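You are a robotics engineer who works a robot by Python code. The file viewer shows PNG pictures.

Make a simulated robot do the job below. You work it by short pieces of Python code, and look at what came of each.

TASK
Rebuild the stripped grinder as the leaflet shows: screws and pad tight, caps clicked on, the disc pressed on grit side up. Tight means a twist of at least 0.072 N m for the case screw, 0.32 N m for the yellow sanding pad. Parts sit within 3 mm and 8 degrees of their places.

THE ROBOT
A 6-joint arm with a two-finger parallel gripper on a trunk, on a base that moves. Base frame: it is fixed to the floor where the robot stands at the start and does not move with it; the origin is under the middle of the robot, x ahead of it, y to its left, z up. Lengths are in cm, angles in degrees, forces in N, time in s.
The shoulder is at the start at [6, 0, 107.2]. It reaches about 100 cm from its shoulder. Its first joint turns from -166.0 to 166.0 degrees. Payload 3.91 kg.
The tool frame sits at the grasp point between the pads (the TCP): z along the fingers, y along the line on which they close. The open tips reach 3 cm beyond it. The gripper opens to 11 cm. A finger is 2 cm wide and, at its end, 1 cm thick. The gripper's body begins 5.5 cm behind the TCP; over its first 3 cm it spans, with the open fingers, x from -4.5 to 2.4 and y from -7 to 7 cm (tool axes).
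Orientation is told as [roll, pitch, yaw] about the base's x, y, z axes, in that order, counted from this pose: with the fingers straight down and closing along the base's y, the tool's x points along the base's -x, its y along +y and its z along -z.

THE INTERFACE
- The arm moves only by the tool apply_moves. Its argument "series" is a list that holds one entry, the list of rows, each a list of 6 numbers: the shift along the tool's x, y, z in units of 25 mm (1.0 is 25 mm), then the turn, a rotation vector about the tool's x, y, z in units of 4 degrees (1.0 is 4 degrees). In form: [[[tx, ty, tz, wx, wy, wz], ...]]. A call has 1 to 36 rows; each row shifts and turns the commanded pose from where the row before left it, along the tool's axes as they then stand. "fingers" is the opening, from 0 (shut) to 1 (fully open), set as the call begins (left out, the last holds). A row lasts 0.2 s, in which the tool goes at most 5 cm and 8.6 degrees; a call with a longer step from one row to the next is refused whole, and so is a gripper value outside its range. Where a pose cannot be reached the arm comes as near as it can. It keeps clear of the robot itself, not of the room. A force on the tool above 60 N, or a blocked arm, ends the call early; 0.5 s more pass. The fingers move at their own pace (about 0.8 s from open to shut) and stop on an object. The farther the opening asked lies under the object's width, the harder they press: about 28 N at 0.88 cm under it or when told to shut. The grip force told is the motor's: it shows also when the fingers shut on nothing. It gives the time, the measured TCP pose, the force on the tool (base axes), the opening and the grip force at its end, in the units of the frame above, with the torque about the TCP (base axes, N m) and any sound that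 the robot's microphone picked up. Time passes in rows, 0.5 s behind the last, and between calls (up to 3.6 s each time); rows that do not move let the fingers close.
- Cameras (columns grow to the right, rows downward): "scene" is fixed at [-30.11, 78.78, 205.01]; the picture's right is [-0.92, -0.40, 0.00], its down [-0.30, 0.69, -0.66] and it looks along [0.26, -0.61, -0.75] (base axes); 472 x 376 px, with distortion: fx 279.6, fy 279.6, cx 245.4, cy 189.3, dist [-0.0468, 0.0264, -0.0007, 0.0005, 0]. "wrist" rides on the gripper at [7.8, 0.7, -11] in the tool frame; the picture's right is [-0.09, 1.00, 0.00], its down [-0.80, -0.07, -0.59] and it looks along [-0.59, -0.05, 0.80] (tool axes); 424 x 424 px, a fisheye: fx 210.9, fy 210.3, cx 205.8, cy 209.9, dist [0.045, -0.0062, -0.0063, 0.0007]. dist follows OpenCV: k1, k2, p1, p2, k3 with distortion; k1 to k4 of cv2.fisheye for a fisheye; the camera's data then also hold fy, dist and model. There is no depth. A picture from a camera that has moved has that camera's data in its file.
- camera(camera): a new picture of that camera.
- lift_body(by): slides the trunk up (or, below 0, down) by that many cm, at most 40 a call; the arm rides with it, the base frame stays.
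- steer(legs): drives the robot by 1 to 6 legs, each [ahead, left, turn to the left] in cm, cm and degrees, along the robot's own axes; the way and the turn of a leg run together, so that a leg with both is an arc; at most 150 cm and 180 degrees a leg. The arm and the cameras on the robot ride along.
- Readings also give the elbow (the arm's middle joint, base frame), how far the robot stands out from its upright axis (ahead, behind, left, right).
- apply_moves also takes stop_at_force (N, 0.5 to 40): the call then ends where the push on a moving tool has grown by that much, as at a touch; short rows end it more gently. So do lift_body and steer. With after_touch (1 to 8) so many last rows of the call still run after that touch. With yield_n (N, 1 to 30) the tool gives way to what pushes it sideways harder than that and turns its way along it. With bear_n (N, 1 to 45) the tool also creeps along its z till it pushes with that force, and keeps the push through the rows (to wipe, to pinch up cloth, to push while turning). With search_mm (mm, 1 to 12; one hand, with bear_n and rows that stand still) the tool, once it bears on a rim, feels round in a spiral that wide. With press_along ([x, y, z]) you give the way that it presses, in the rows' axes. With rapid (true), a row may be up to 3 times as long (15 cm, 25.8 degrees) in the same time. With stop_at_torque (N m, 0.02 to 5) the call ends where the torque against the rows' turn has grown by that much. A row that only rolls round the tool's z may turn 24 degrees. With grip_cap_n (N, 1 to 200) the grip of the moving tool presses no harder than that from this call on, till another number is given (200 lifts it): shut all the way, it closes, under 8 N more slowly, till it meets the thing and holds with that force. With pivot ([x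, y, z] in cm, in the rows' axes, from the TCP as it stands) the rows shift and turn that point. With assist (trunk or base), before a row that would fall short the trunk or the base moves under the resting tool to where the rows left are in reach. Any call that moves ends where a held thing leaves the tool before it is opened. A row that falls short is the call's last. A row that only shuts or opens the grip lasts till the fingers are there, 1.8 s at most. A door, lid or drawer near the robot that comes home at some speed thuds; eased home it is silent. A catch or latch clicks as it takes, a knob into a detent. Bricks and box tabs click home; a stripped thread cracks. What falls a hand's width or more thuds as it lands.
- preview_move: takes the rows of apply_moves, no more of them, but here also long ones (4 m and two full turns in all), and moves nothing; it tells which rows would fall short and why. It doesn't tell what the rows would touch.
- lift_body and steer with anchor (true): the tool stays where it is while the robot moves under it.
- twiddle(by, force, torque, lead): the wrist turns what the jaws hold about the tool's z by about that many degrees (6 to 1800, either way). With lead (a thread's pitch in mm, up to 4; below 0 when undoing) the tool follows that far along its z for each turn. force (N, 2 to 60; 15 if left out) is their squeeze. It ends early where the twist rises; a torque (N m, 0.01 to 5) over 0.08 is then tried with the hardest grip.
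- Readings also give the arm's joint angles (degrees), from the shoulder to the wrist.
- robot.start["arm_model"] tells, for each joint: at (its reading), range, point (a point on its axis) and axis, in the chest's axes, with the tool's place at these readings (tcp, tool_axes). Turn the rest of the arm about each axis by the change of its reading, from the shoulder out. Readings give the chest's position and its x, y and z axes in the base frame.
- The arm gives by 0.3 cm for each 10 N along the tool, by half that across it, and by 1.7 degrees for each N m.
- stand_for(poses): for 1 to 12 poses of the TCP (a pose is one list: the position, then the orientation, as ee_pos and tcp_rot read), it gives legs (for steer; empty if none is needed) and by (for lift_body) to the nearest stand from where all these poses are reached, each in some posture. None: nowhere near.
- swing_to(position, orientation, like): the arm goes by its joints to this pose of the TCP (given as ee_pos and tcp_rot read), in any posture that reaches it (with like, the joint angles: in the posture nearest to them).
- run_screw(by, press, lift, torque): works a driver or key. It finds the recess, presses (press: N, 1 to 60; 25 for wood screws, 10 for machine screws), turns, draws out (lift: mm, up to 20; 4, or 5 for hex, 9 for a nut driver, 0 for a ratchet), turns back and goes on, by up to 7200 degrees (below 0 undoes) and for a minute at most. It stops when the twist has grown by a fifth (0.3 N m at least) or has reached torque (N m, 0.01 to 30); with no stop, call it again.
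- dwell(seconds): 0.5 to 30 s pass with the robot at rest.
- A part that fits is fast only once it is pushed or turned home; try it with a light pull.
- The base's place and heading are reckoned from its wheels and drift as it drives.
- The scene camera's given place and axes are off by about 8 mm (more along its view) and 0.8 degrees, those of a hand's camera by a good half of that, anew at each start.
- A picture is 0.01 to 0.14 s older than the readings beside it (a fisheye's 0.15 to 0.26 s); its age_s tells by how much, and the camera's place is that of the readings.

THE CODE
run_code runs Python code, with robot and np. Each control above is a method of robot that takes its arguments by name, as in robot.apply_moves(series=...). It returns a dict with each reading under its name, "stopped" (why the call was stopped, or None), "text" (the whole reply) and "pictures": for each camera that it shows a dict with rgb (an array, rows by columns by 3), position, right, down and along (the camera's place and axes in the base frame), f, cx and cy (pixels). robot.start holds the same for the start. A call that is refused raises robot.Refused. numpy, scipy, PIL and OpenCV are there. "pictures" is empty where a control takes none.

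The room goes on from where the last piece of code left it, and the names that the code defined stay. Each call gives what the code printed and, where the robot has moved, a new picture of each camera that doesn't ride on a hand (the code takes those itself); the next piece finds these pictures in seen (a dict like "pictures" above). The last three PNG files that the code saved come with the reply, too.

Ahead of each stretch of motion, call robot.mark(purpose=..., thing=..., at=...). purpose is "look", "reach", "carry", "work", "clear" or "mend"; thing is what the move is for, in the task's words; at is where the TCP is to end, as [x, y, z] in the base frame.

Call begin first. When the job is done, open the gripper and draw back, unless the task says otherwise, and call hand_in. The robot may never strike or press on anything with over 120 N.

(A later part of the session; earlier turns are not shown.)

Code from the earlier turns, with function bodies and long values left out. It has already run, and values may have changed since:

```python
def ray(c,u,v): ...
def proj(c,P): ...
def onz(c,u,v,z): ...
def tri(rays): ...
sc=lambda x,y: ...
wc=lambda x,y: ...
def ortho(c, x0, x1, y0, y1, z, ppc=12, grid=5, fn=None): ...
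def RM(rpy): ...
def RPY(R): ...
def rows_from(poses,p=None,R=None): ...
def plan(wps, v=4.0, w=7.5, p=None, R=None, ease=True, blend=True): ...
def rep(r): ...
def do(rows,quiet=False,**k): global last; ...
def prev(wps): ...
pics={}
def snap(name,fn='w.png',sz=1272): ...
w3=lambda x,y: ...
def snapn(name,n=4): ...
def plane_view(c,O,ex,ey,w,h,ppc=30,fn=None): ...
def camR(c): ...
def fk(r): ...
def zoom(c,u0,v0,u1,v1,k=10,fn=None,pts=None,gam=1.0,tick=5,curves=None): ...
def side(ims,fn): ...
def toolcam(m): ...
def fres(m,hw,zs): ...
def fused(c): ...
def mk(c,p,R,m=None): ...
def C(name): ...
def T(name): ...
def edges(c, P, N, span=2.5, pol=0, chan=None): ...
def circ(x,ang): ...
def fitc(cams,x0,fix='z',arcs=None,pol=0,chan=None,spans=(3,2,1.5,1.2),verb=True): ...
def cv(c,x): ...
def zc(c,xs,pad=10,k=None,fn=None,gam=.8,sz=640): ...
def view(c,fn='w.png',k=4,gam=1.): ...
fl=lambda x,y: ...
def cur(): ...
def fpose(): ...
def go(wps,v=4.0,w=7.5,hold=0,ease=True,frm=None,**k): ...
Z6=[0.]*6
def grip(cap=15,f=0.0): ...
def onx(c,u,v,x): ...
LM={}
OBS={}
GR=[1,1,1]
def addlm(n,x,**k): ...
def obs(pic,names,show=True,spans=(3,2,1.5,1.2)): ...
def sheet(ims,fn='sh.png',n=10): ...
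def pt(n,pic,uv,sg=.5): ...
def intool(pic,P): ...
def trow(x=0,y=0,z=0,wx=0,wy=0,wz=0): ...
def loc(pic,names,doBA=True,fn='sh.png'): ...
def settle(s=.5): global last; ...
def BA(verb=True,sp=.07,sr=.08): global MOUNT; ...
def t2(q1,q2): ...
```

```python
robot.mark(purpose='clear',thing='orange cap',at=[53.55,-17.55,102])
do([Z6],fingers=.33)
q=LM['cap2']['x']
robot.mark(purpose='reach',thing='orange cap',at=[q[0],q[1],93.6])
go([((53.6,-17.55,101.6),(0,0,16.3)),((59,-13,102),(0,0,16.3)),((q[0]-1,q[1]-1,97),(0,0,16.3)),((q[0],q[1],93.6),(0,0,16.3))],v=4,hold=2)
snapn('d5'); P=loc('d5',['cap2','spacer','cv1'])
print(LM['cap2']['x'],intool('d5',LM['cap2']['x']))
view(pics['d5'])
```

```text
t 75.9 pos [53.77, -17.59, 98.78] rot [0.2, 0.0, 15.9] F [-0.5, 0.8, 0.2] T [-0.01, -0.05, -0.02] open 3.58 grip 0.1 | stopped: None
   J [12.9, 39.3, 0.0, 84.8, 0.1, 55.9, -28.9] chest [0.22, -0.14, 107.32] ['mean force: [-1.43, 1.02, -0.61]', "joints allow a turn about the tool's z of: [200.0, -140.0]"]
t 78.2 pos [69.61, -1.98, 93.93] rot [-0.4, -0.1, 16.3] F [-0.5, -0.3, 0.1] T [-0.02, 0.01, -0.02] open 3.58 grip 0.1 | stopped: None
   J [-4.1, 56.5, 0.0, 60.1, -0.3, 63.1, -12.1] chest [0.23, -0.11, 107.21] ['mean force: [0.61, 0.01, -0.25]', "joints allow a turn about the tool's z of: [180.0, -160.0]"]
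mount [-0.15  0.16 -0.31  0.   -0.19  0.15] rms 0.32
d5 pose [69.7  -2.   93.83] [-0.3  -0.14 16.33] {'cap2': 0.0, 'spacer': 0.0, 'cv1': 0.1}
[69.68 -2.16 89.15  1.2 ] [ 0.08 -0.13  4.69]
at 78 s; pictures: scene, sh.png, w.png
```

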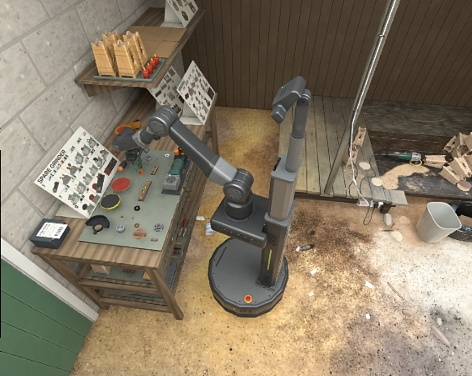

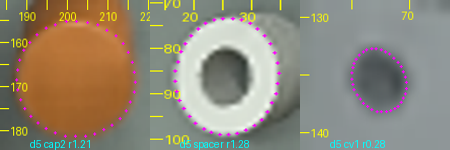

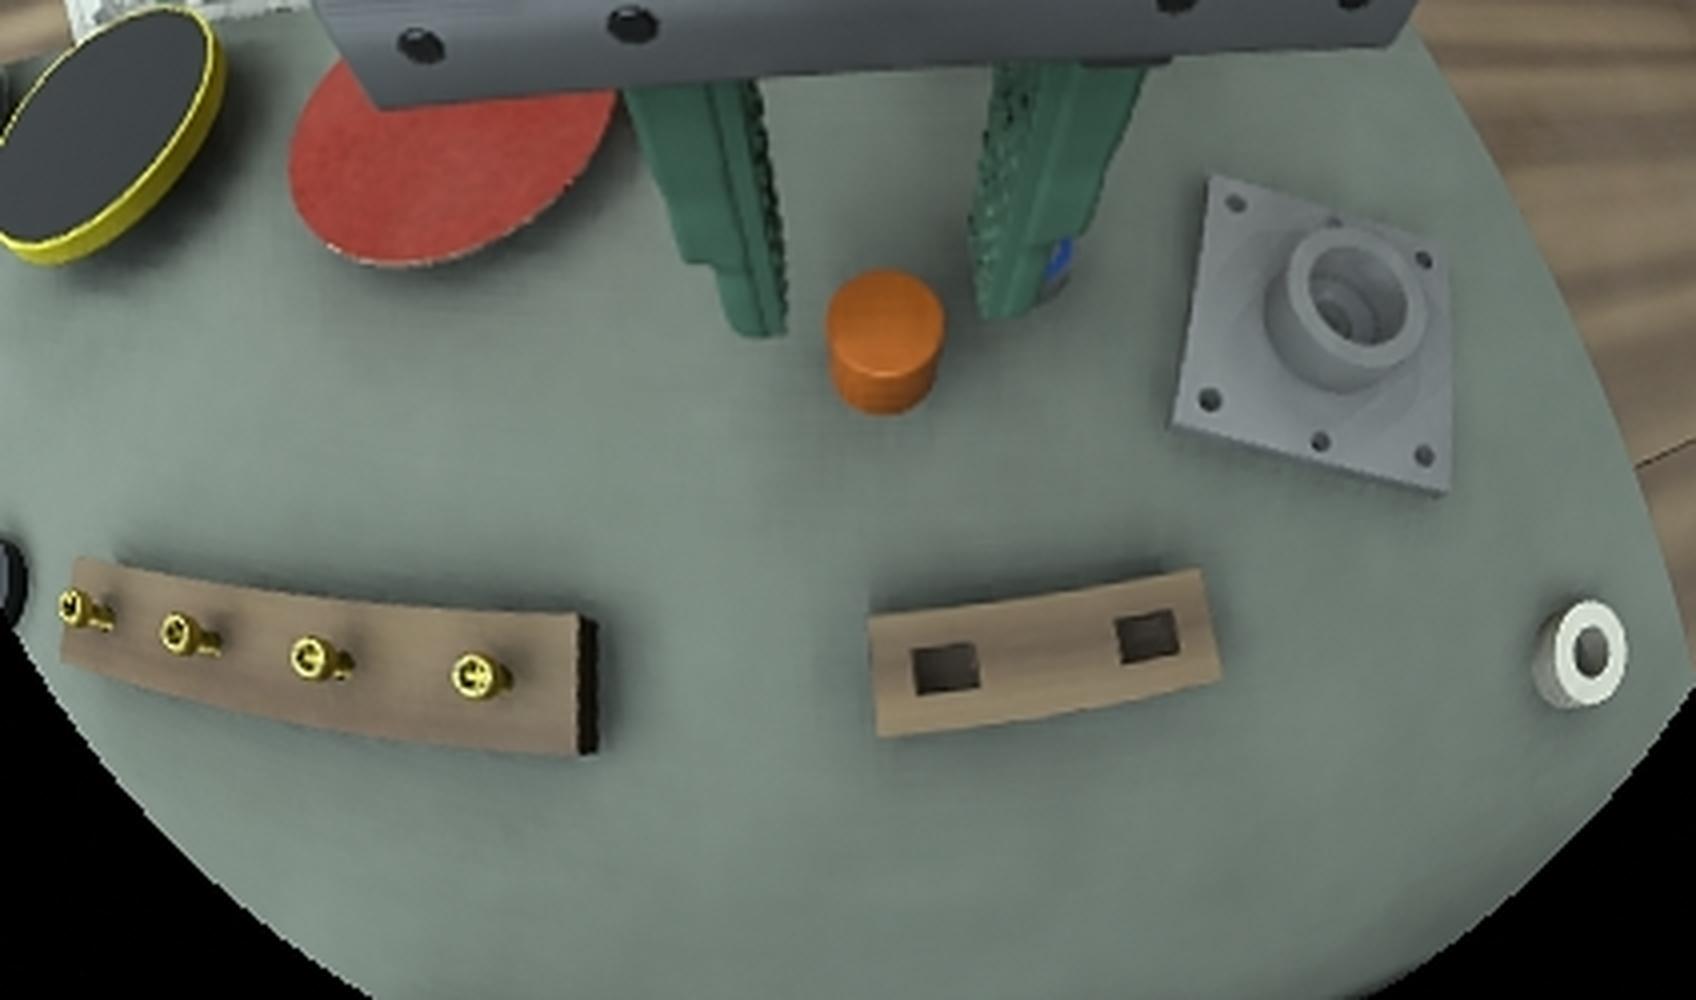

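```python
obs('d5',['cv2','cv3','cv4'])
q=LM['cap2']['x'].copy()
robot.mark(purpose='reach',thing='orange cap',at=[q[0],q[1],90.7])
go([((q[0],q[1],90.7),(0,0,16.3))],v=1.6,frm=P)
grip(30)
h2=LM['h2']['x']
robot.mark(purpose='carry',thing='orange cap',at=[h2[0],h2[1],102])
go([((q[0]-.3,q[1],94),(0,0,16.3)),((60,-11,102.6),(0,0,16.3)),((h2[0]+1,h2[1]+.3,102.8),(0,0,16.3)),((h2[0],h2[1],101.8),(0,0,16.3))],v=4,hold=2)
snapn('d6'); P=loc('d6',['H1','H2','H3','H4'])
Tb=T('d6')
ct=fitc(Tb,[0,0,1.4,1.22],fix='zr',arcs=[(-40,40)],pol=0)
cb=fitc(Tb,[0,0,3.85,1.23],fix='zr',arcs=[(-60,-25),(25,60)],pol=0)
print(intool('d6',LM['h2']['x']))
zoom(pics['d6'],170,125,245,225,9,'z.png',gam=.6,curves=[cv(C('d6'),[*LM['h2']['x'][:3],.82]),cv(Tb,cb)])
```

```text
t 79.5 pos [69.78, -2.31, 90.56] rot [0.4, 0.1, 16.3] F [0.4, -0.4, -0.7] T [0.04, 0.01, 0.0] open 3.58 grip 0.0 | stopped: None
   J [-3.8, 59.3, 0.0, 60.4, 0.3, 60.3, -12.7] chest [0.23, -0.11, 107.21] ["joints allow a turn about the tool's z of: [180.0, -160.0]"]
t 80.2 pos [69.79, -2.34, 90.57] rot [0.4, 0.1, 16.3] F [1.7, 0.1, -1.1] T [0.01, -0.01, 0.02] open 2.4 grip 28.2 | stopped: None
   J [-3.7, 59.3, 0.0, 60.3, 0.3, 60.4, -12.7] chest [0.23, -0.11, 107.21] ['mean force: [-0.12, -0.14, 0.22]', "joints allow a turn about the tool's z of: [180.0, -160.0]"]
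t 82.7 pos [50.51, -18.36, 101.8] rot [-0.3, -0.2, 16.4] F [0.6, -0.3, -0.4] T [-0.01, -0.04, 0.0] open 2.4 grip 28.1 | stopped: None
   J [14.7, 33.7, 0.0, 88.7, -0.1, 57.3, -31.0] chest [0.1, -0.09, 107.18] ['mean force: [-0.47, -0.23, -0.53]', "joints allow a turn about the tool's z of: [200.0, -140.0]"]
mount [-0.16  0.15 -0.31 -0.01 -0.18  0.14] rms 0.32
d6 pose [ 50.48 -18.44 101.7 ] [-0.21 -0.16 16.37] {'H1': 0.0, 'H2': 0.1, 'H3': 0.0, 'H4': 0.1}
circle [-0.019, -0.141, 1.4, 1.22] med res px 0.40
circle [-0.037, -0.041, 3.85, 1.23] med res px 0.11
[ 0.09 -0.04  5.84]
at 83 s; pictures: scene, sh.png, z.png
```

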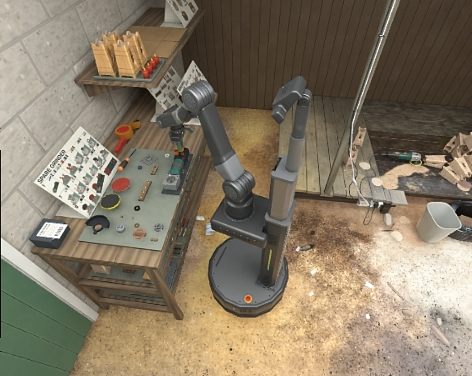

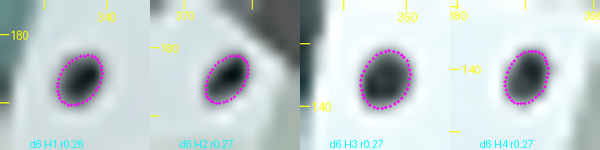

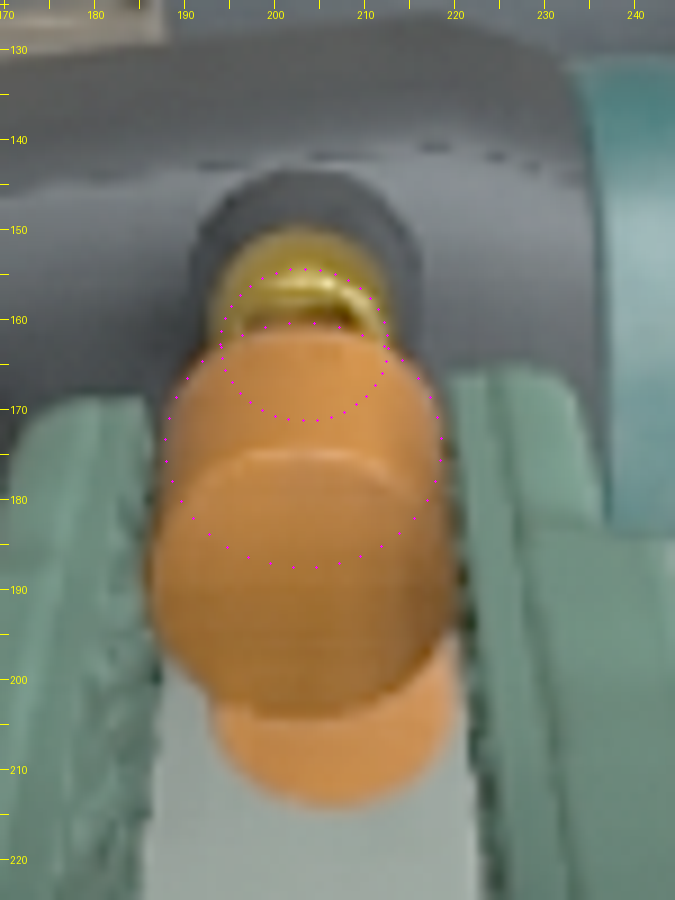

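```python
robot.mark(purpose='carry',thing='orange cap',at=[50.48,-18.5,98.7])
r=do([trow(-.02,-.02,.5)]+[trow(0,0,.5)]*2+[trow(0,0,.25)]*7,stop_at_force=6)
```

```text
t 84.8 pos [50.32, -18.63, 99.63] rot [-0.3, -0.2, 16.4] F [0.0, -0.1, 0.0] T [0.04, -0.01, -0.02] open 2.4 grip 28.0 | stopped: stopped in row 8: the force on the tool changed by as much as was asked; the commanded pose now lies on the row's line, as far along as the tool got
   J [14.9, 35.6, 0.0, 89.7, -0.1, 54.5, -31.2] chest [0.1, -0.09, 107.17] ["joints allow a turn about the tool's z of: [200.0, -140.0]", "stopped in row 8: the force on the tool changed by as much as was asked; the commanded pose now lies on the row's line, as far along as the tool got"]
at 85 s; pictures: scene
```

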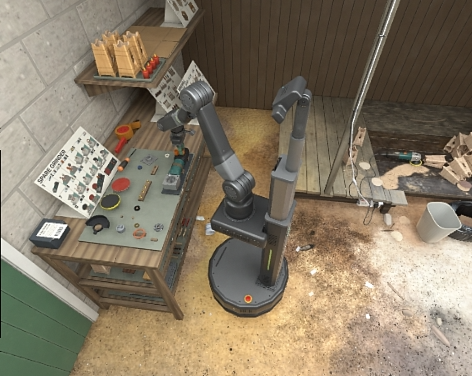

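```python
snapn('d7'); P=loc('d7',['H1','H2','H3','H4'])
print(intool('d7',LM['h2']['x']))
side([zoom(pics[n],175,140,232,185,10,gam=.5) for n in ('d3','d4','d7')],'z.png')
```

```text
mount [-0.15  0.15 -0.31 -0.   -0.19  0.15] rms 0.32
d7 pose [ 50.44 -18.59  99.63] [-0.22 -0.15 16.31] {'H1': 0.1, 'H2': 0.1, 'H3': 0.1, 'H4': 0.0}
[0.01 0.08 3.79]
at 85 s; pictures: sh.png, z.png
```

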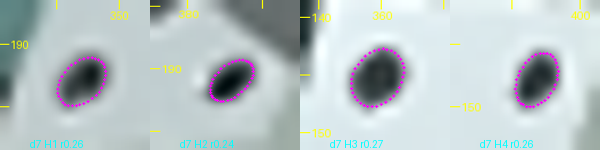

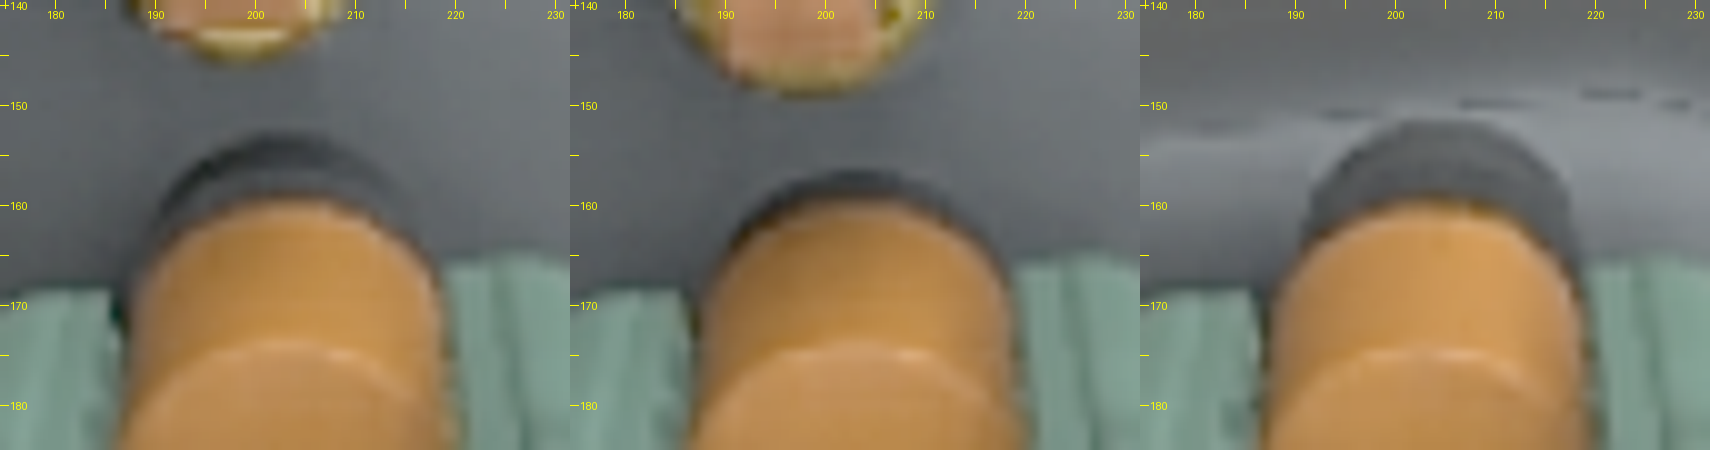

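```python
robot.mark(purpose='work',thing='orange cap',at=[50.45,-18.5,98.65])
r=do([trow(0,.11,0)])
r=do([Z6]*6,bear_n=20,search_mm=3)
snapn('d8'); zoom(pics['d8'],170,125,245,225,7,'z.png',gam=.6)
```

```text
t 85.3 pos [50.38, -18.45, 99.64] rot [-0.3, -0.2, 16.3] F [-0.4, -0.6, 0.4] T [0.01, -0.04, -0.01] open 2.4 grip 27.8 | stopped: None
   J [14.7, 35.6, 0.0, 89.7, -0.1, 54.5, -31.0] chest [0.1, -0.09, 107.18] ["joints allow a turn about the tool's z of: [200.0, -140.0]"]
t 92.9 pos [50.37, -18.56, 98.58] rot [0.6, -0.8, 15.9] F [-2.3, 1.0, 0.7] T [-0.12, 0.02, 0.01] open 2.4 grip 28.2 | stopped: stopped in row 6: it sank and bears again, or is held from two sides; the commanded pose is now the measured one
   J [15.3, 36.6, 0.0, 90.0, 1.1, 53.0, -31.8] chest [0.05, -0.09, 107.15] ['mean force: [0.4, 0.44, 7.87]', "joints allow a turn about the tool's z of: [200.0, -140.0]", 'the tool went since the first touch: [0.0, -0.09, -0.1]', 'heard: snap', 'stopped in row 6: it sank and bears again, or is held from two sides; the commanded pose is now the measured one']
at 93 s; pictures: scene, z.png
```

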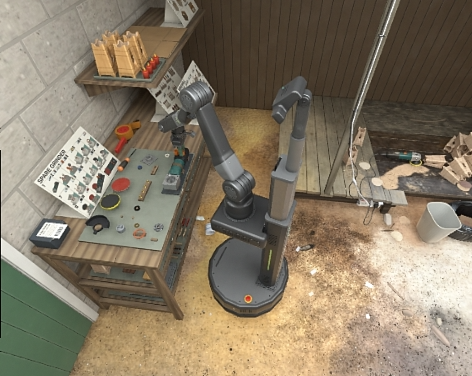

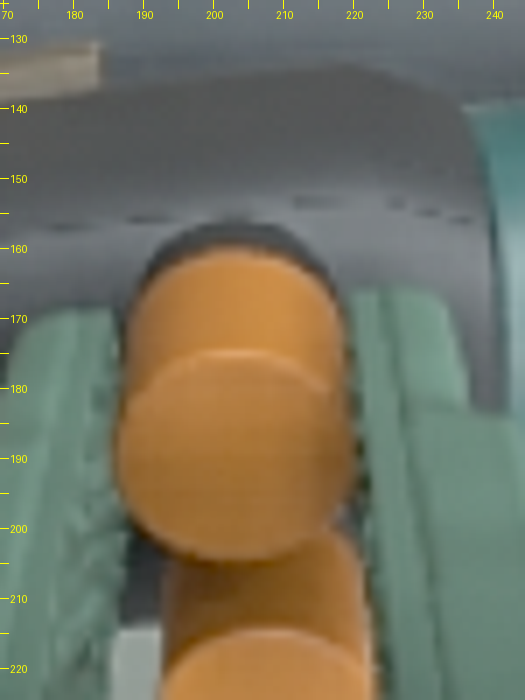

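```python
def pull(thing,d=.15,need=-1.2):
    p=cur()[0]; robot.mark(purpose='work',thing=thing,at=[p[0],p[1],p[2]+d])
    r=do([trow(0,0,-d/3)]*3+[Z6]*3); return r['mean force'][2]<need
ok=pull('orange cap',.16); print(ok)
if ok:
    robot.mark(purpose='clear',thing='orange cap',at=[50.4,-18.5,103])
    do([Z6],fingers=.33)
    q=LM['gcap']['x']
    robot.mark(purpose='reach',thing='grey cap',at=[q[0],q[1],93.8])
    go([((50.4,-18.5,102.5),(0,0,16.3)),((53,5,103),(0,0,16.3)),((q[0],q[1]-2,97.5),(0,0,16.3)),((q[0],q[1],93.8),(0,0,16.3))],v=4.6,hold=2,fingers=.46)
    snapn('e1'); P=loc('e1',['gcap','shim','ring'],doBA=False)
    view(pics['e1'])
```

```text
t 94.1 pos [50.38, -18.56, 98.58] rot [0.5, -0.8, 15.9] F [-2.8, -0.4, -1.6] T [-0.11, 0.03, -0.04] open 2.4 grip 28.3 | stopped: None
   J [15.2, 36.6, 0.0, 90.1, 1.1, 53.0, -31.7] chest [0.08, -0.11, 107.18] ['mean force: [-2.58, -1.08, -1.37]', "joints allow a turn about the tool's z of: [200.0, -140.0]"]
True
t 95.2 pos [50.46, -18.54, 98.61] rot [0.5, -0.8, 15.9] F [0.5, -0.4, -1.0] T [0.03, 0.05, 0.01] open 3.61 grip 0.0 | stopped: None
   J [15.3, 36.6, 0.0, 89.8, 1.1, 53.2, -31.8] chest [0.1, -0.09, 107.18] ['mean force: [-0.75, -0.6, -0.84]', "joints allow a turn about the tool's z of: [200.0, -140.0]"]
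t 99.3 pos [54.39, 34.29, 94.23] rot [0.1, -0.1, 16.4] F [0.4, 0.0, 0.4] T [0.0, 0.02, 0.02] open 5.11 grip 0.1 | stopped: None
   J [-41.5, 51.5, 0.0, 69.7, 0.0, 58.5, 25.1] chest [0.08, 0.08, 107.17] ['mean force: [0.09, 0.14, -0.27]', "joints allow a turn about the tool's z of: [140.0, -190.0]"]
e1 pose [54.5  34.3  94.29] [ 0.07 -0.1  16.35] {'gcap': 0.9, 'shim': 0.9, 'ring': 0.9}
at 99 s; pictures: scene, sh.png, w.png
```

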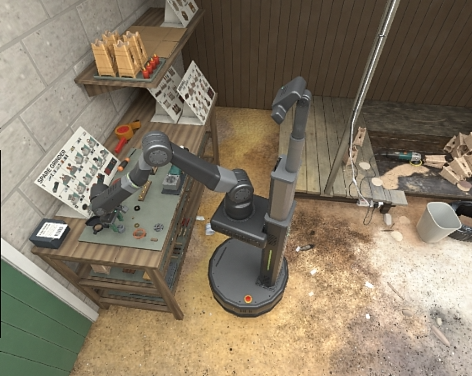

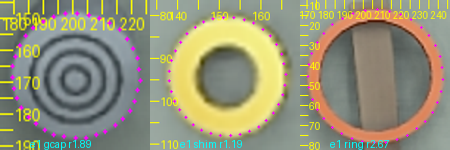

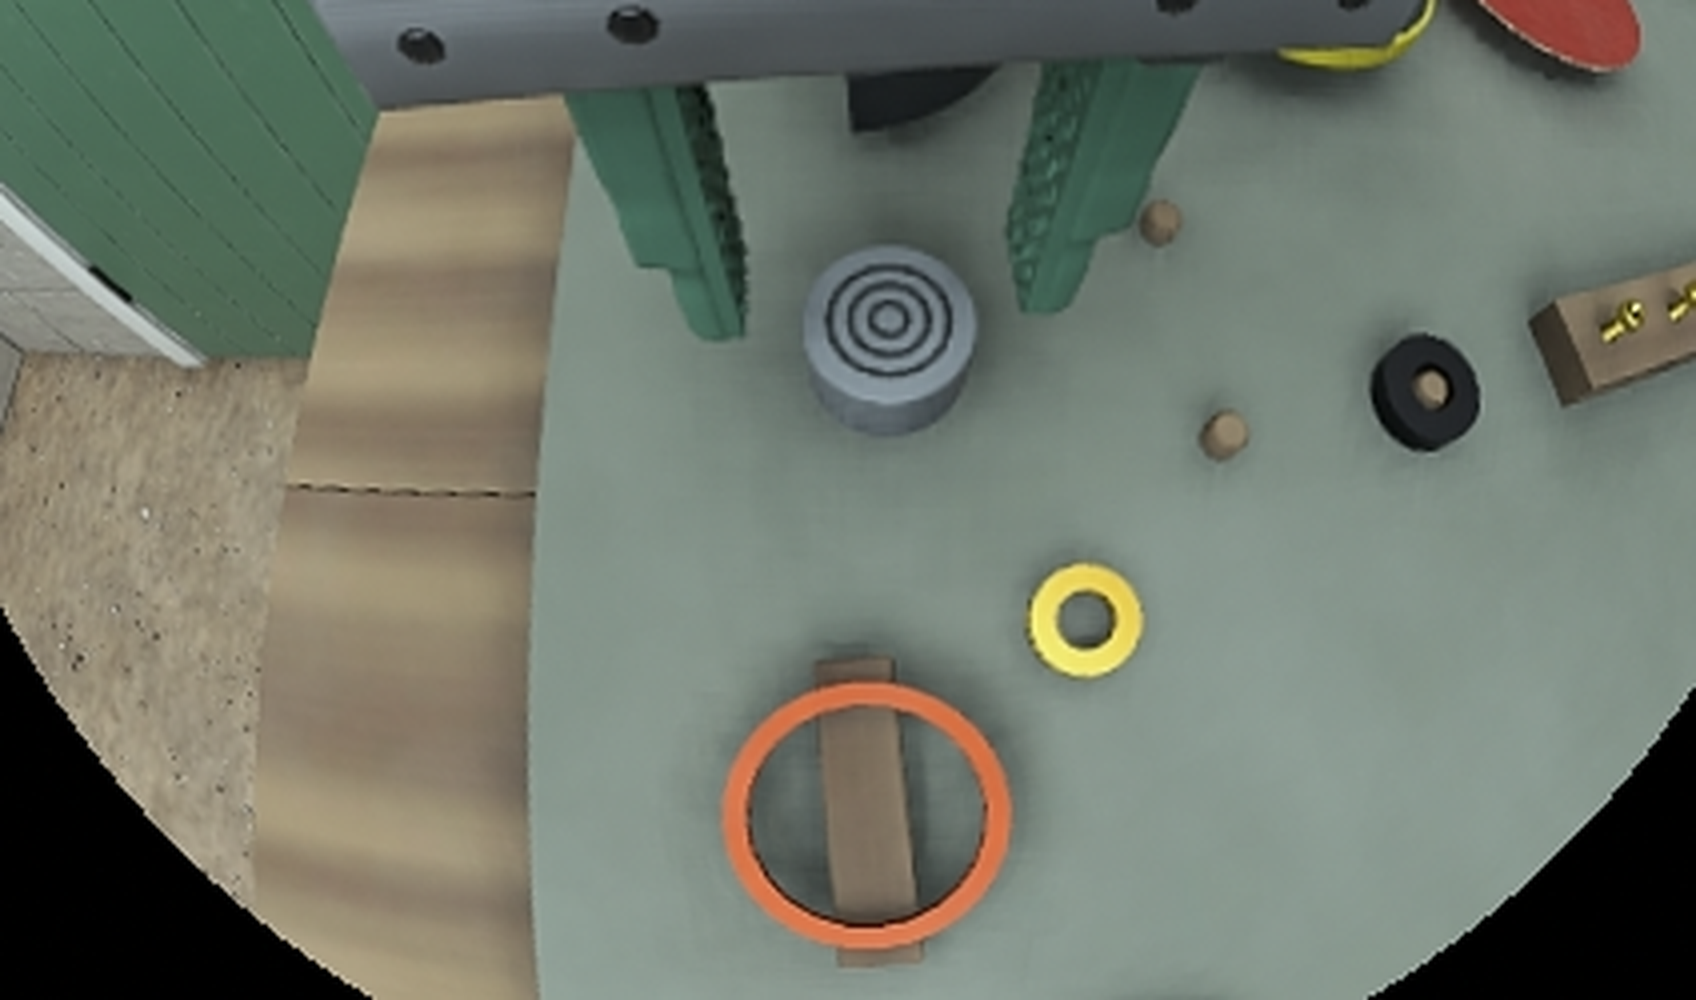

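```python
BA(verb=False); P=C('e1')['pose']
q=LM['gcap']['x'].copy(); print(q,P[0],LM['shim']['x'],LM['ring']['x'])
robot.mark(purpose='reach',thing='grey cap',at=[q[0],q[1],90.8])
go([((q[0],q[1],90.8),(0,0,16.3))],v=1.8,frm=P)
grip(30); zg=fpose()[0][2]
se=LM['seat']['x']
robot.mark(purpose='carry',thing='grey cap',at=[se[0],se[1],101.5])
go([((q[0],q[1]-.5,94),(0,0,16.3)),((55,18,102.5),(0,0,16.3)),((se[0]+.5,se[1]+2,103),(0,0,16.3)),((se[0],se[1],101.3),(0,0,16.3))],v=4.6,hold=2)
snapn('e2'); P=loc('e2',['H1','H2','H3','H4'])
Tb=T('e2'); zb=zg-86.8
cb=fitc(Tb,[0,0,zb,1.88],fix='zr',arcs=[(-50,50)],pol=0)
ct=fitc(Tb,[0,0,zg-q[2],1.88],fix='z',arcs=[(-50,50),(130,230)],pol=0)
print(intool('e2',LM['seat']['x']))
view(pics['e2'])
zoom(pics['e2'],165,125,245,225,9,'z.png',gam=.6,curves=[cv(C('e2'),[*LM['seat']['x'][:3],1.55]),cv(Tb,cb),cv(Tb,ct)])
```

```text
mount [-0.15  0.15 -0.31 -0.   -0.19  0.15] rms 0.32
[54.74 34.17 89.04  1.85] [54.48 34.34 94.26] [49.36 28.97 87.4   1.25] [44.75 32.67 88.17  2.75]
t 100.4 pos [54.88, 34.05, 90.76] rot [0.1, -0.1, 16.4] F [0.5, -0.1, -0.9] T [-0.02, -0.01, 0.02] open 5.11 grip 0.1 | stopped: None
   J [-41.1, 54.9, 0.0, 70.0, 0.0, 54.9, 24.7] chest [0.09, 0.09, 107.17] ["joints allow a turn about the tool's z of: [140.0, -190.0]"]
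t 101.7 pos [54.84, 34.1, 90.78] rot [0.1, 0.1, 16.5] F [0.5, -0.1, 0.1] T [0.02, 0.01, 0.0] open 3.69 grip 28.1 | stopped: None
   J [-41.2, 54.9, 0.0, 69.8, 0.0, 55.2, 24.8] chest [0.08, 0.09, 107.17] ['mean force: [0.06, -0.13, 0.32]', "joints allow a turn about the tool's z of: [140.0, -190.0]"]
t 105.9 pos [53.49, -22.76, 101.24] rot [0.1, 0.1, 16.5] F [0.0, 0.0, -0.7] T [-0.02, -0.01, 0.0] open 3.69 grip 28.0 | stopped: None
   J [18.4, 39.0, 0.0, 80.3, 0.0, 60.6, -34.8] chest [0.13, -0.05, 107.19] ['mean force: [0.16, -0.01, -0.43]', "joints allow a turn about the tool's z of: [200.0, -130.0]"]
mount [-0.15  0.16 -0.31  0.02 -0.19  0.16] rms 0.33
e2 pose [ 53.56 -22.8  101.08] [ 0.02  0.11 16.39] {'H1': 0.2, 'H2': 0.0, 'H3': 0.2, 'H4': 0.0}
circle [0.148, 0.081, 3.907, 1.88] med res px 0.29
circle [0.058, -0.023, 1.669, 1.904] med res px 0.18
[0.07 0.17 5.99]
at 106 s; pictures: scene, sh.png, w.png, z.png
```

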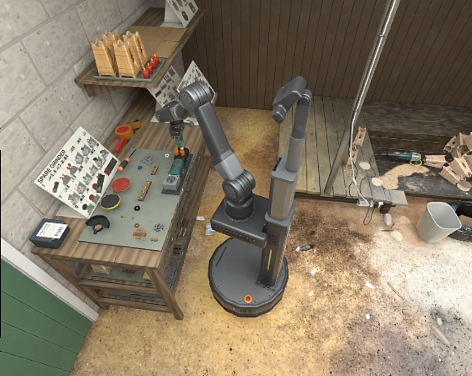

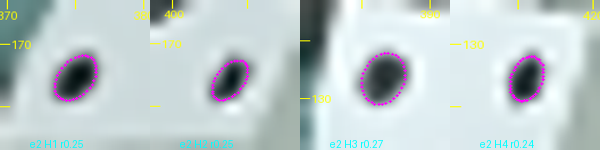

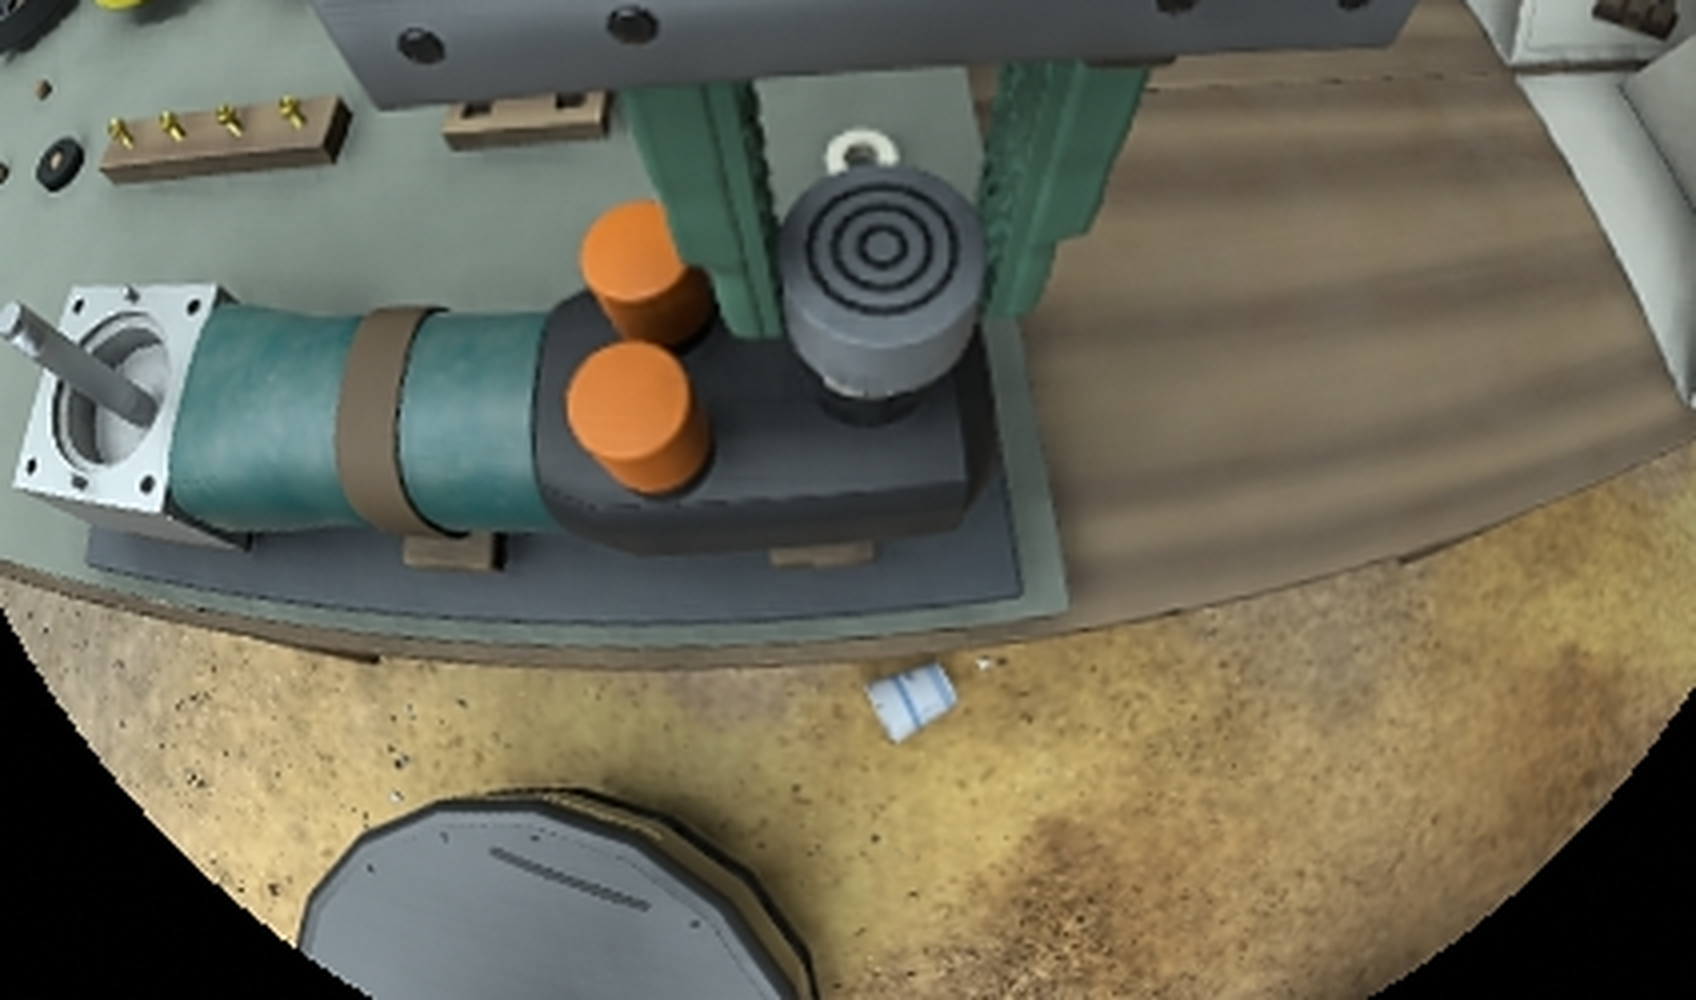

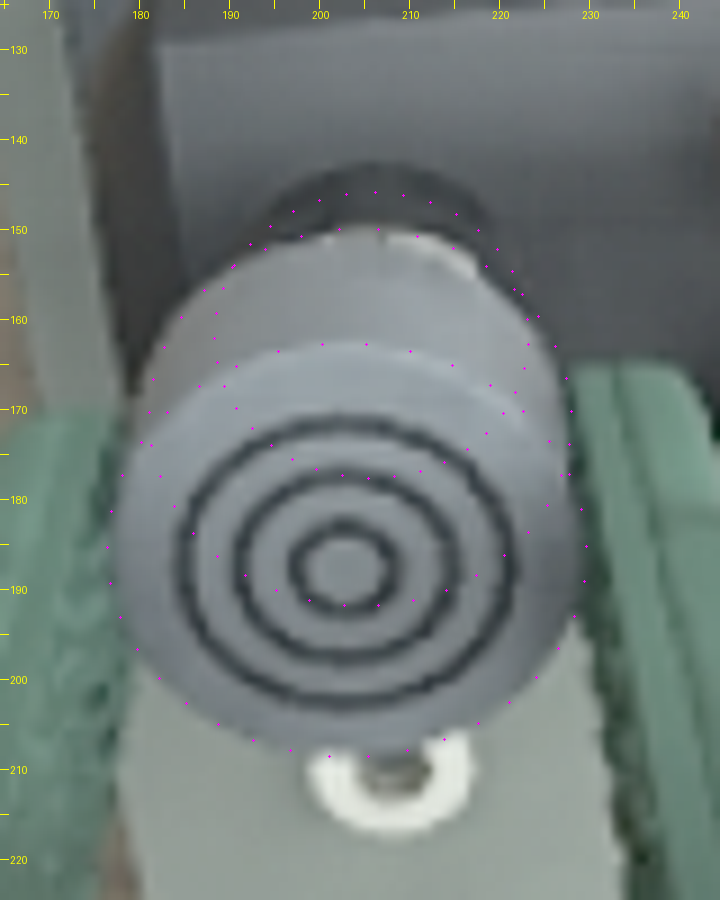

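```python
robot.mark(purpose='carry',thing='grey cap',at=[53.5,-22.65,98.2])
r=do([trow(-.03,.22,.4)]+[trow(0,0,.5)]*2+[trow(0,0,.25)]*8,stop_at_force=6)
snapn('e3'); P=loc('e3',['H1','H2','H3','H4']); print(intool('e3',LM['seat']['x']))
view(pics['e3'])
```

```text
t 108.1 pos [53.37, -22.44, 98.87] rot [0.2, 0.1, 16.5] F [-1.1, -0.4, -1.3] T [-0.01, -0.01, -0.02] open 3.69 grip 28.1 | stopped: stopped in row 8: the force on the tool changed by as much as was asked; the commanded pose now lies on the row's line, as far along as the tool got
   J [18.3, 40.6, 0.0, 81.9, 0.0, 57.5, -34.7] chest [0.13, -0.06, 107.18] ["joints allow a turn about the tool's z of: [200.0, -130.0]", "stopped in row 8: the force on the tool changed by as much as was asked; the commanded pose now lies on the row's line, as far along as the tool got"]
mount [-0.15  0.16 -0.31  0.01 -0.19  0.16] rms 0.35
e3 pose [ 53.39 -22.53  98.91] [ 0.07  0.06 16.4 ] {'H1': 0.1, 'H2': 0.1, 'H3': 0.2, 'H4': 0.4}
[-0.02 -0.14  3.82]
at 108 s; pictures: scene, sh.png, w.png
```

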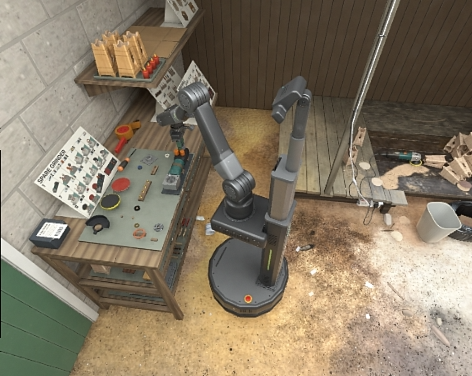

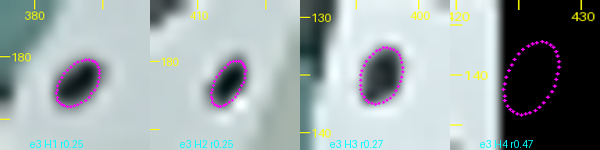

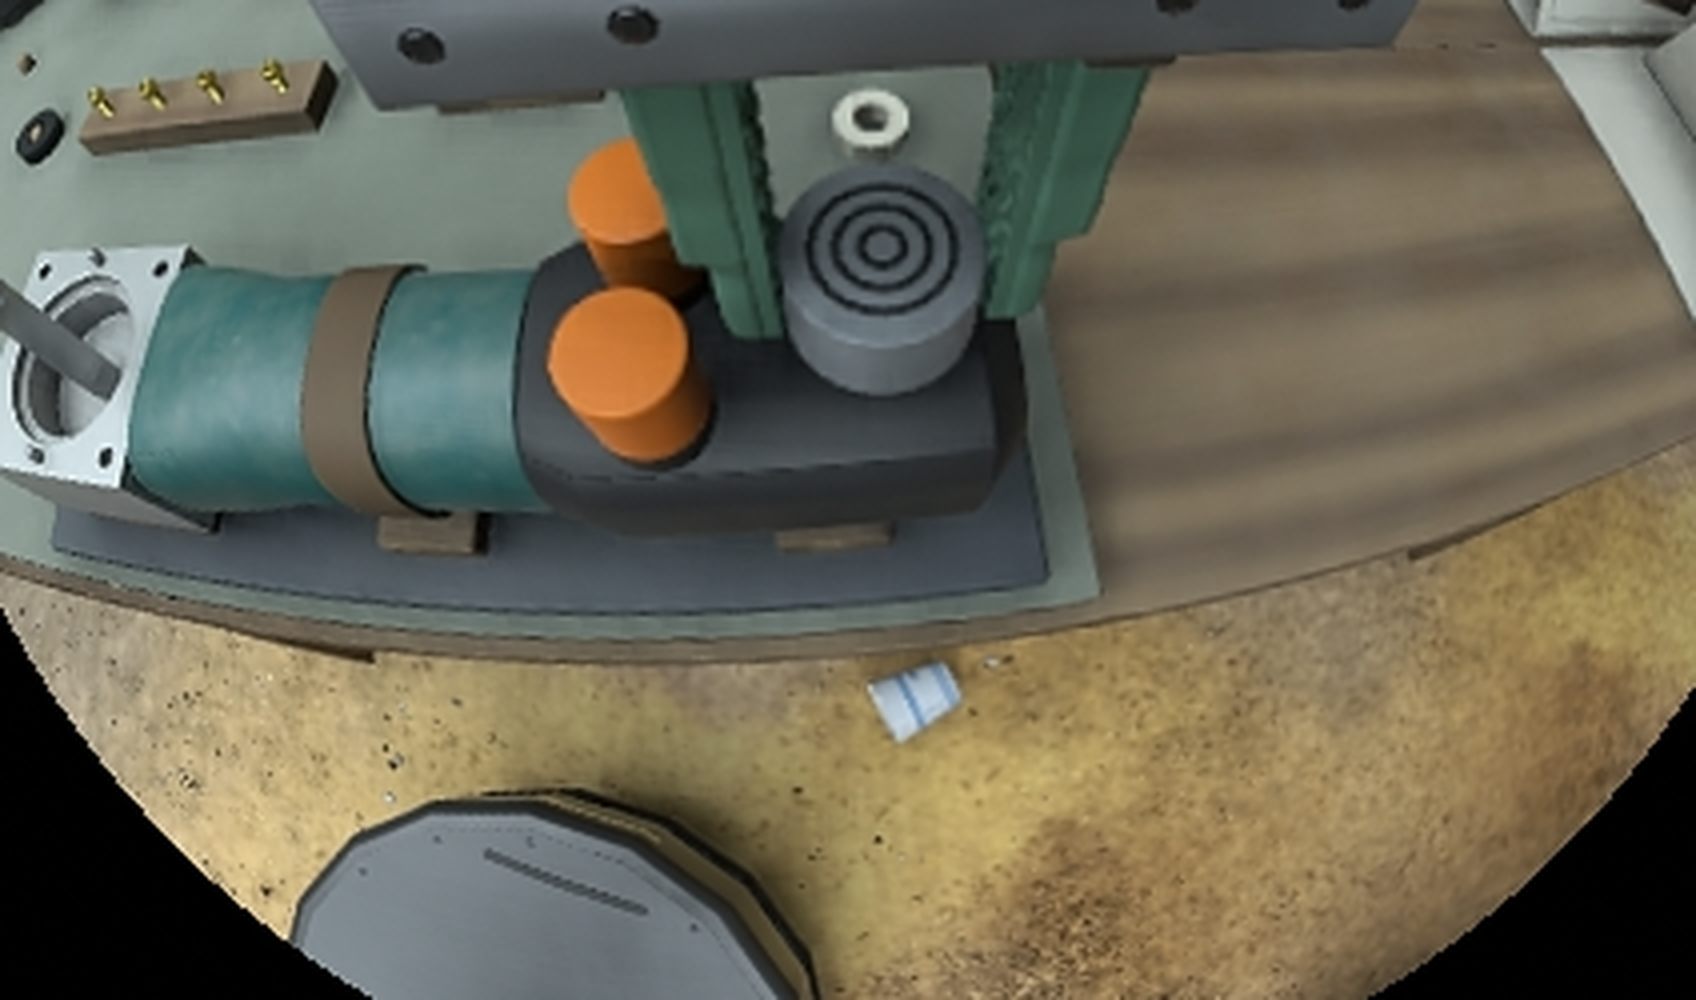

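```python
del OBS['e3']['H4']
addlm('capN',[*LM['h2']['x'][:2],97.3,1.22],pol=-1,chan=GR)
ims=obs('e2',['capN'])+obs('e3',['capN','spacer'])+obs('c4',['spacer']); sheet(ims); BA(verb=False)
d=intool('e3',LM['seat']['x']); print(d,intool('e2',LM['seat']['x']),LM['capN']['x'],LM['h2']['x'])
robot.mark(purpose='work',thing='grey cap',at=[53.5,-22.65,98])
dx,dy=d[0]-.06,d[1]+.03+.03
print(dx,dy)
r=do([trow(dx,dy,0)])
r=do([Z6]*6,bear_n=20,search_mm=3)
snapn('e4'); view(pics['e4'])
```

```text
mount [-0.15  0.16 -0.31  0.01 -0.21  0.16] rms 0.34
[-0.03 -0.14  3.85] [0.05 0.22 6.04] [ 50.65 -18.29  96.65   1.22] [ 50.43 -18.51  95.84   0.  ]
-0.08846184689036737 -0.08259664744850093
t 108.5 pos [53.57, -22.58, 99.01] rot [0.2, 0.1, 16.5] F [0.2, 0.6, 0.5] T [0.02, 0.02, 0.01] open 3.69 grip 27.6 | stopped: None
   J [18.3, 40.8, 0.0, 81.6, 0.0, 57.7, -34.7] chest [0.14, -0.06, 107.18] ["joints allow a turn about the tool's z of: [200.0, -130.0]"]
t 117.6 pos [53.48, -22.62, 97.9] rot [-0.2, 0.9, 16.2] F [-3.0, 0.9, 2.1] T [0.23, -0.05, 0.01] open 3.69 grip 27.8 | stopped: stopped in row 6: it sank and bears again, or is held from two sides; the commanded pose is now the measured one
   J [18.1, 41.9, 0.0, 81.7, -0.8, 56.9, -33.9] chest [0.09, -0.04, 107.16] ['mean force: [-0.23, -0.89, 7.65]', "joints allow a turn about the tool's z of: [200.0, -140.0]", 'the tool went since the first touch: [0.07, 0.0, -0.1]', 'heard: snap', 'stopped in row 6: it sank and bears again, or is held from two sides; the commanded pose is now the measured one']
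at 118 s; pictures: scene, sh.png, w.png
```

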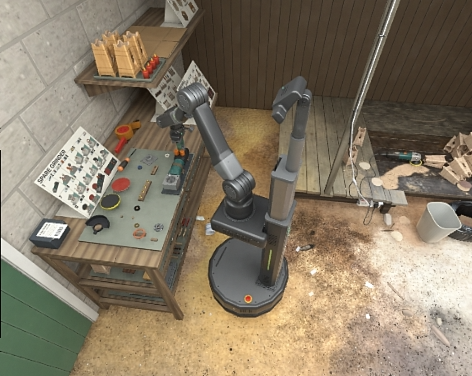

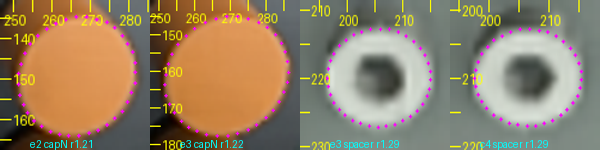

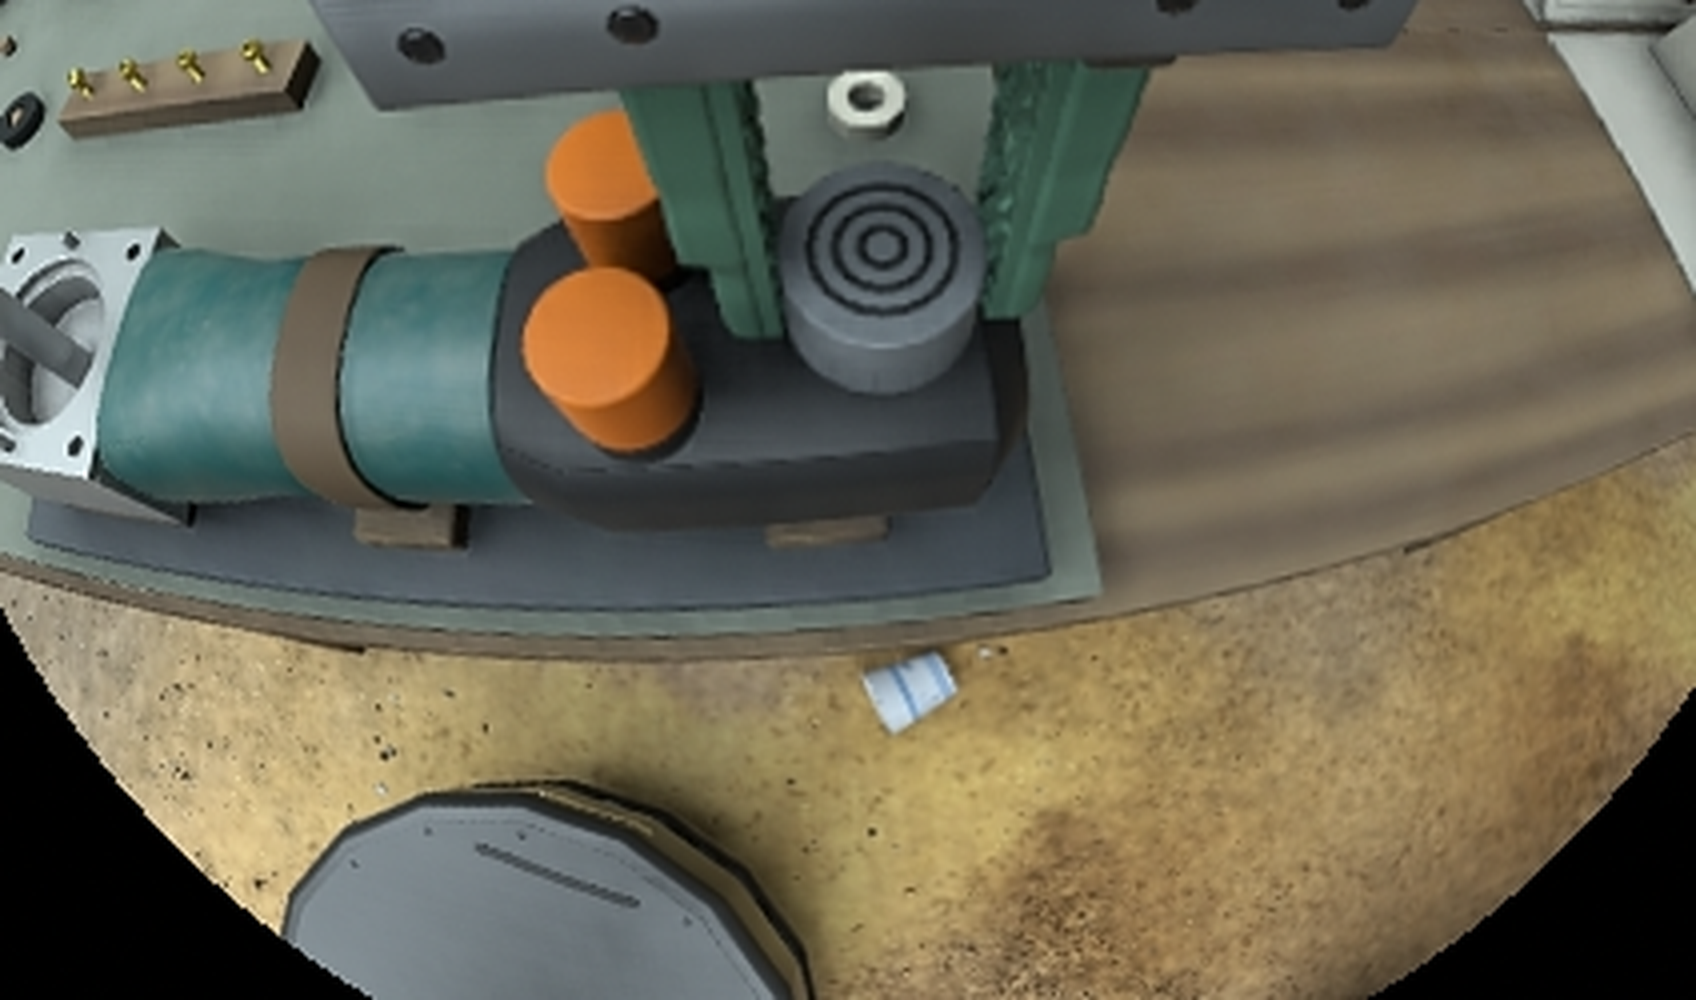

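```python
ok=pull('grey cap',.2); print(ok)
if ok:
    robot.mark(purpose='clear',thing='grey cap',at=[53.5,-22.6,102])
    do([Z6],fingers=.41)
    q=LM['shim']['x']
    robot.mark(purpose='reach',thing='shim',at=[q[0],q[1],92.5])
    r=go([((53.5,-22.6,102.3),(0,0,16.3)),((55.5,-4,102.8),(0,0,16.3))],v=4.6,hold=2)
    snapn('f0'); loc('f0',['H1','H2','H3','H4'],doBA=False)
    go([((53,14,101),(0,0,16.3)),((q[0],q[1]-1,95),(0,0,16.3)),((q[0],q[1],92.3),(0,0,16.3))],v=4.6,hold=2,fingers=.31)
    snapn('f1'); P=loc('f1',['shim','ring','gear'])
    view(pics['f1']); 
    side([ortho(C(n),42,52,-5,5,93.1,ppc=65,grid=1) for n in ('f0','d1')],'o.png')
```

```text
t 118.9 pos [53.48, -22.63, 97.9] rot [-0.1, 0.9, 16.2] F [-2.6, -0.1, -2.7] T [0.35, -0.04, 0.05] open 3.69 grip 28.0 | stopped: None
   J [18.1, 41.9, 0.0, 81.7, -0.7, 57.1, -33.9] chest [0.11, -0.07, 107.19] ['mean force: [-3.15, 0.12, -2.09]', "joints allow a turn about the tool's z of: [200.0, -140.0]"]
True
t 119.7 pos [53.5, -22.65, 98.09] rot [-0.7, 1.2, 16.3] F [-0.4, 1.2, -0.6] T [0.0, -0.01, -0.01] open 4.49 grip 0.1 | stopped: None
   J [17.9, 41.8, 0.0, 81.7, -1.5, 57.0, -33.3] chest [0.14, -0.06, 107.19] ['mean force: [-1.47, -0.04, -1.21]', "joints allow a turn about the tool's z of: [200.0, -140.0]"]
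t 122.0 pos [55.67, -3.92, 102.65] rot [-0.1, -0.1, 16.2] F [-0.2, -0.4, -0.7] T [0.01, 0.01, -0.01] open 4.49 grip 0.0 | stopped: None
   J [-3.1, 34.7, 0.0, 84.8, -0.1, 60.3, -13.1] chest [0.16, -0.03, 107.2] ['mean force: [-0.27, 0.39, -0.17]', "joints allow a turn about the tool's z of: [180.0, -160.0]"]
f0 pose [ 55.67  -3.89 102.64] [-0.05 -0.06 16.17] {'H1': 1.3, 'H2': 1.7, 'H3': 1.1, 'H4': 1.6}
t 125.5 pos [49.33, 29.21, 92.58] rot [-0.1, 0.0, 16.2] F [-0.4, 0.2, -0.3] T [0.0, -0.01, 0.0] open 3.4 grip 0.1 | stopped: None
   J [-41.1, 46.4, 0.0, 84.4, -0.1, 49.2, 24.9] chest [0.06, 0.14, 107.22] ['mean force: [-0.04, 0.1, -0.01]', "joints allow a turn about the tool's z of: [140.0, -190.0]"]
mount [-0.15  0.17 -0.31  0.04 -0.22  0.17] rms 0.35
f1 pose [49.39 29.18 92.57] [-0.07  0.09 16.18] {'shim': 0.1, 'ring': 0.1, 'gear': 0.0}
at 125 s; pictures: scene, sh.png, w.png, o.png
```

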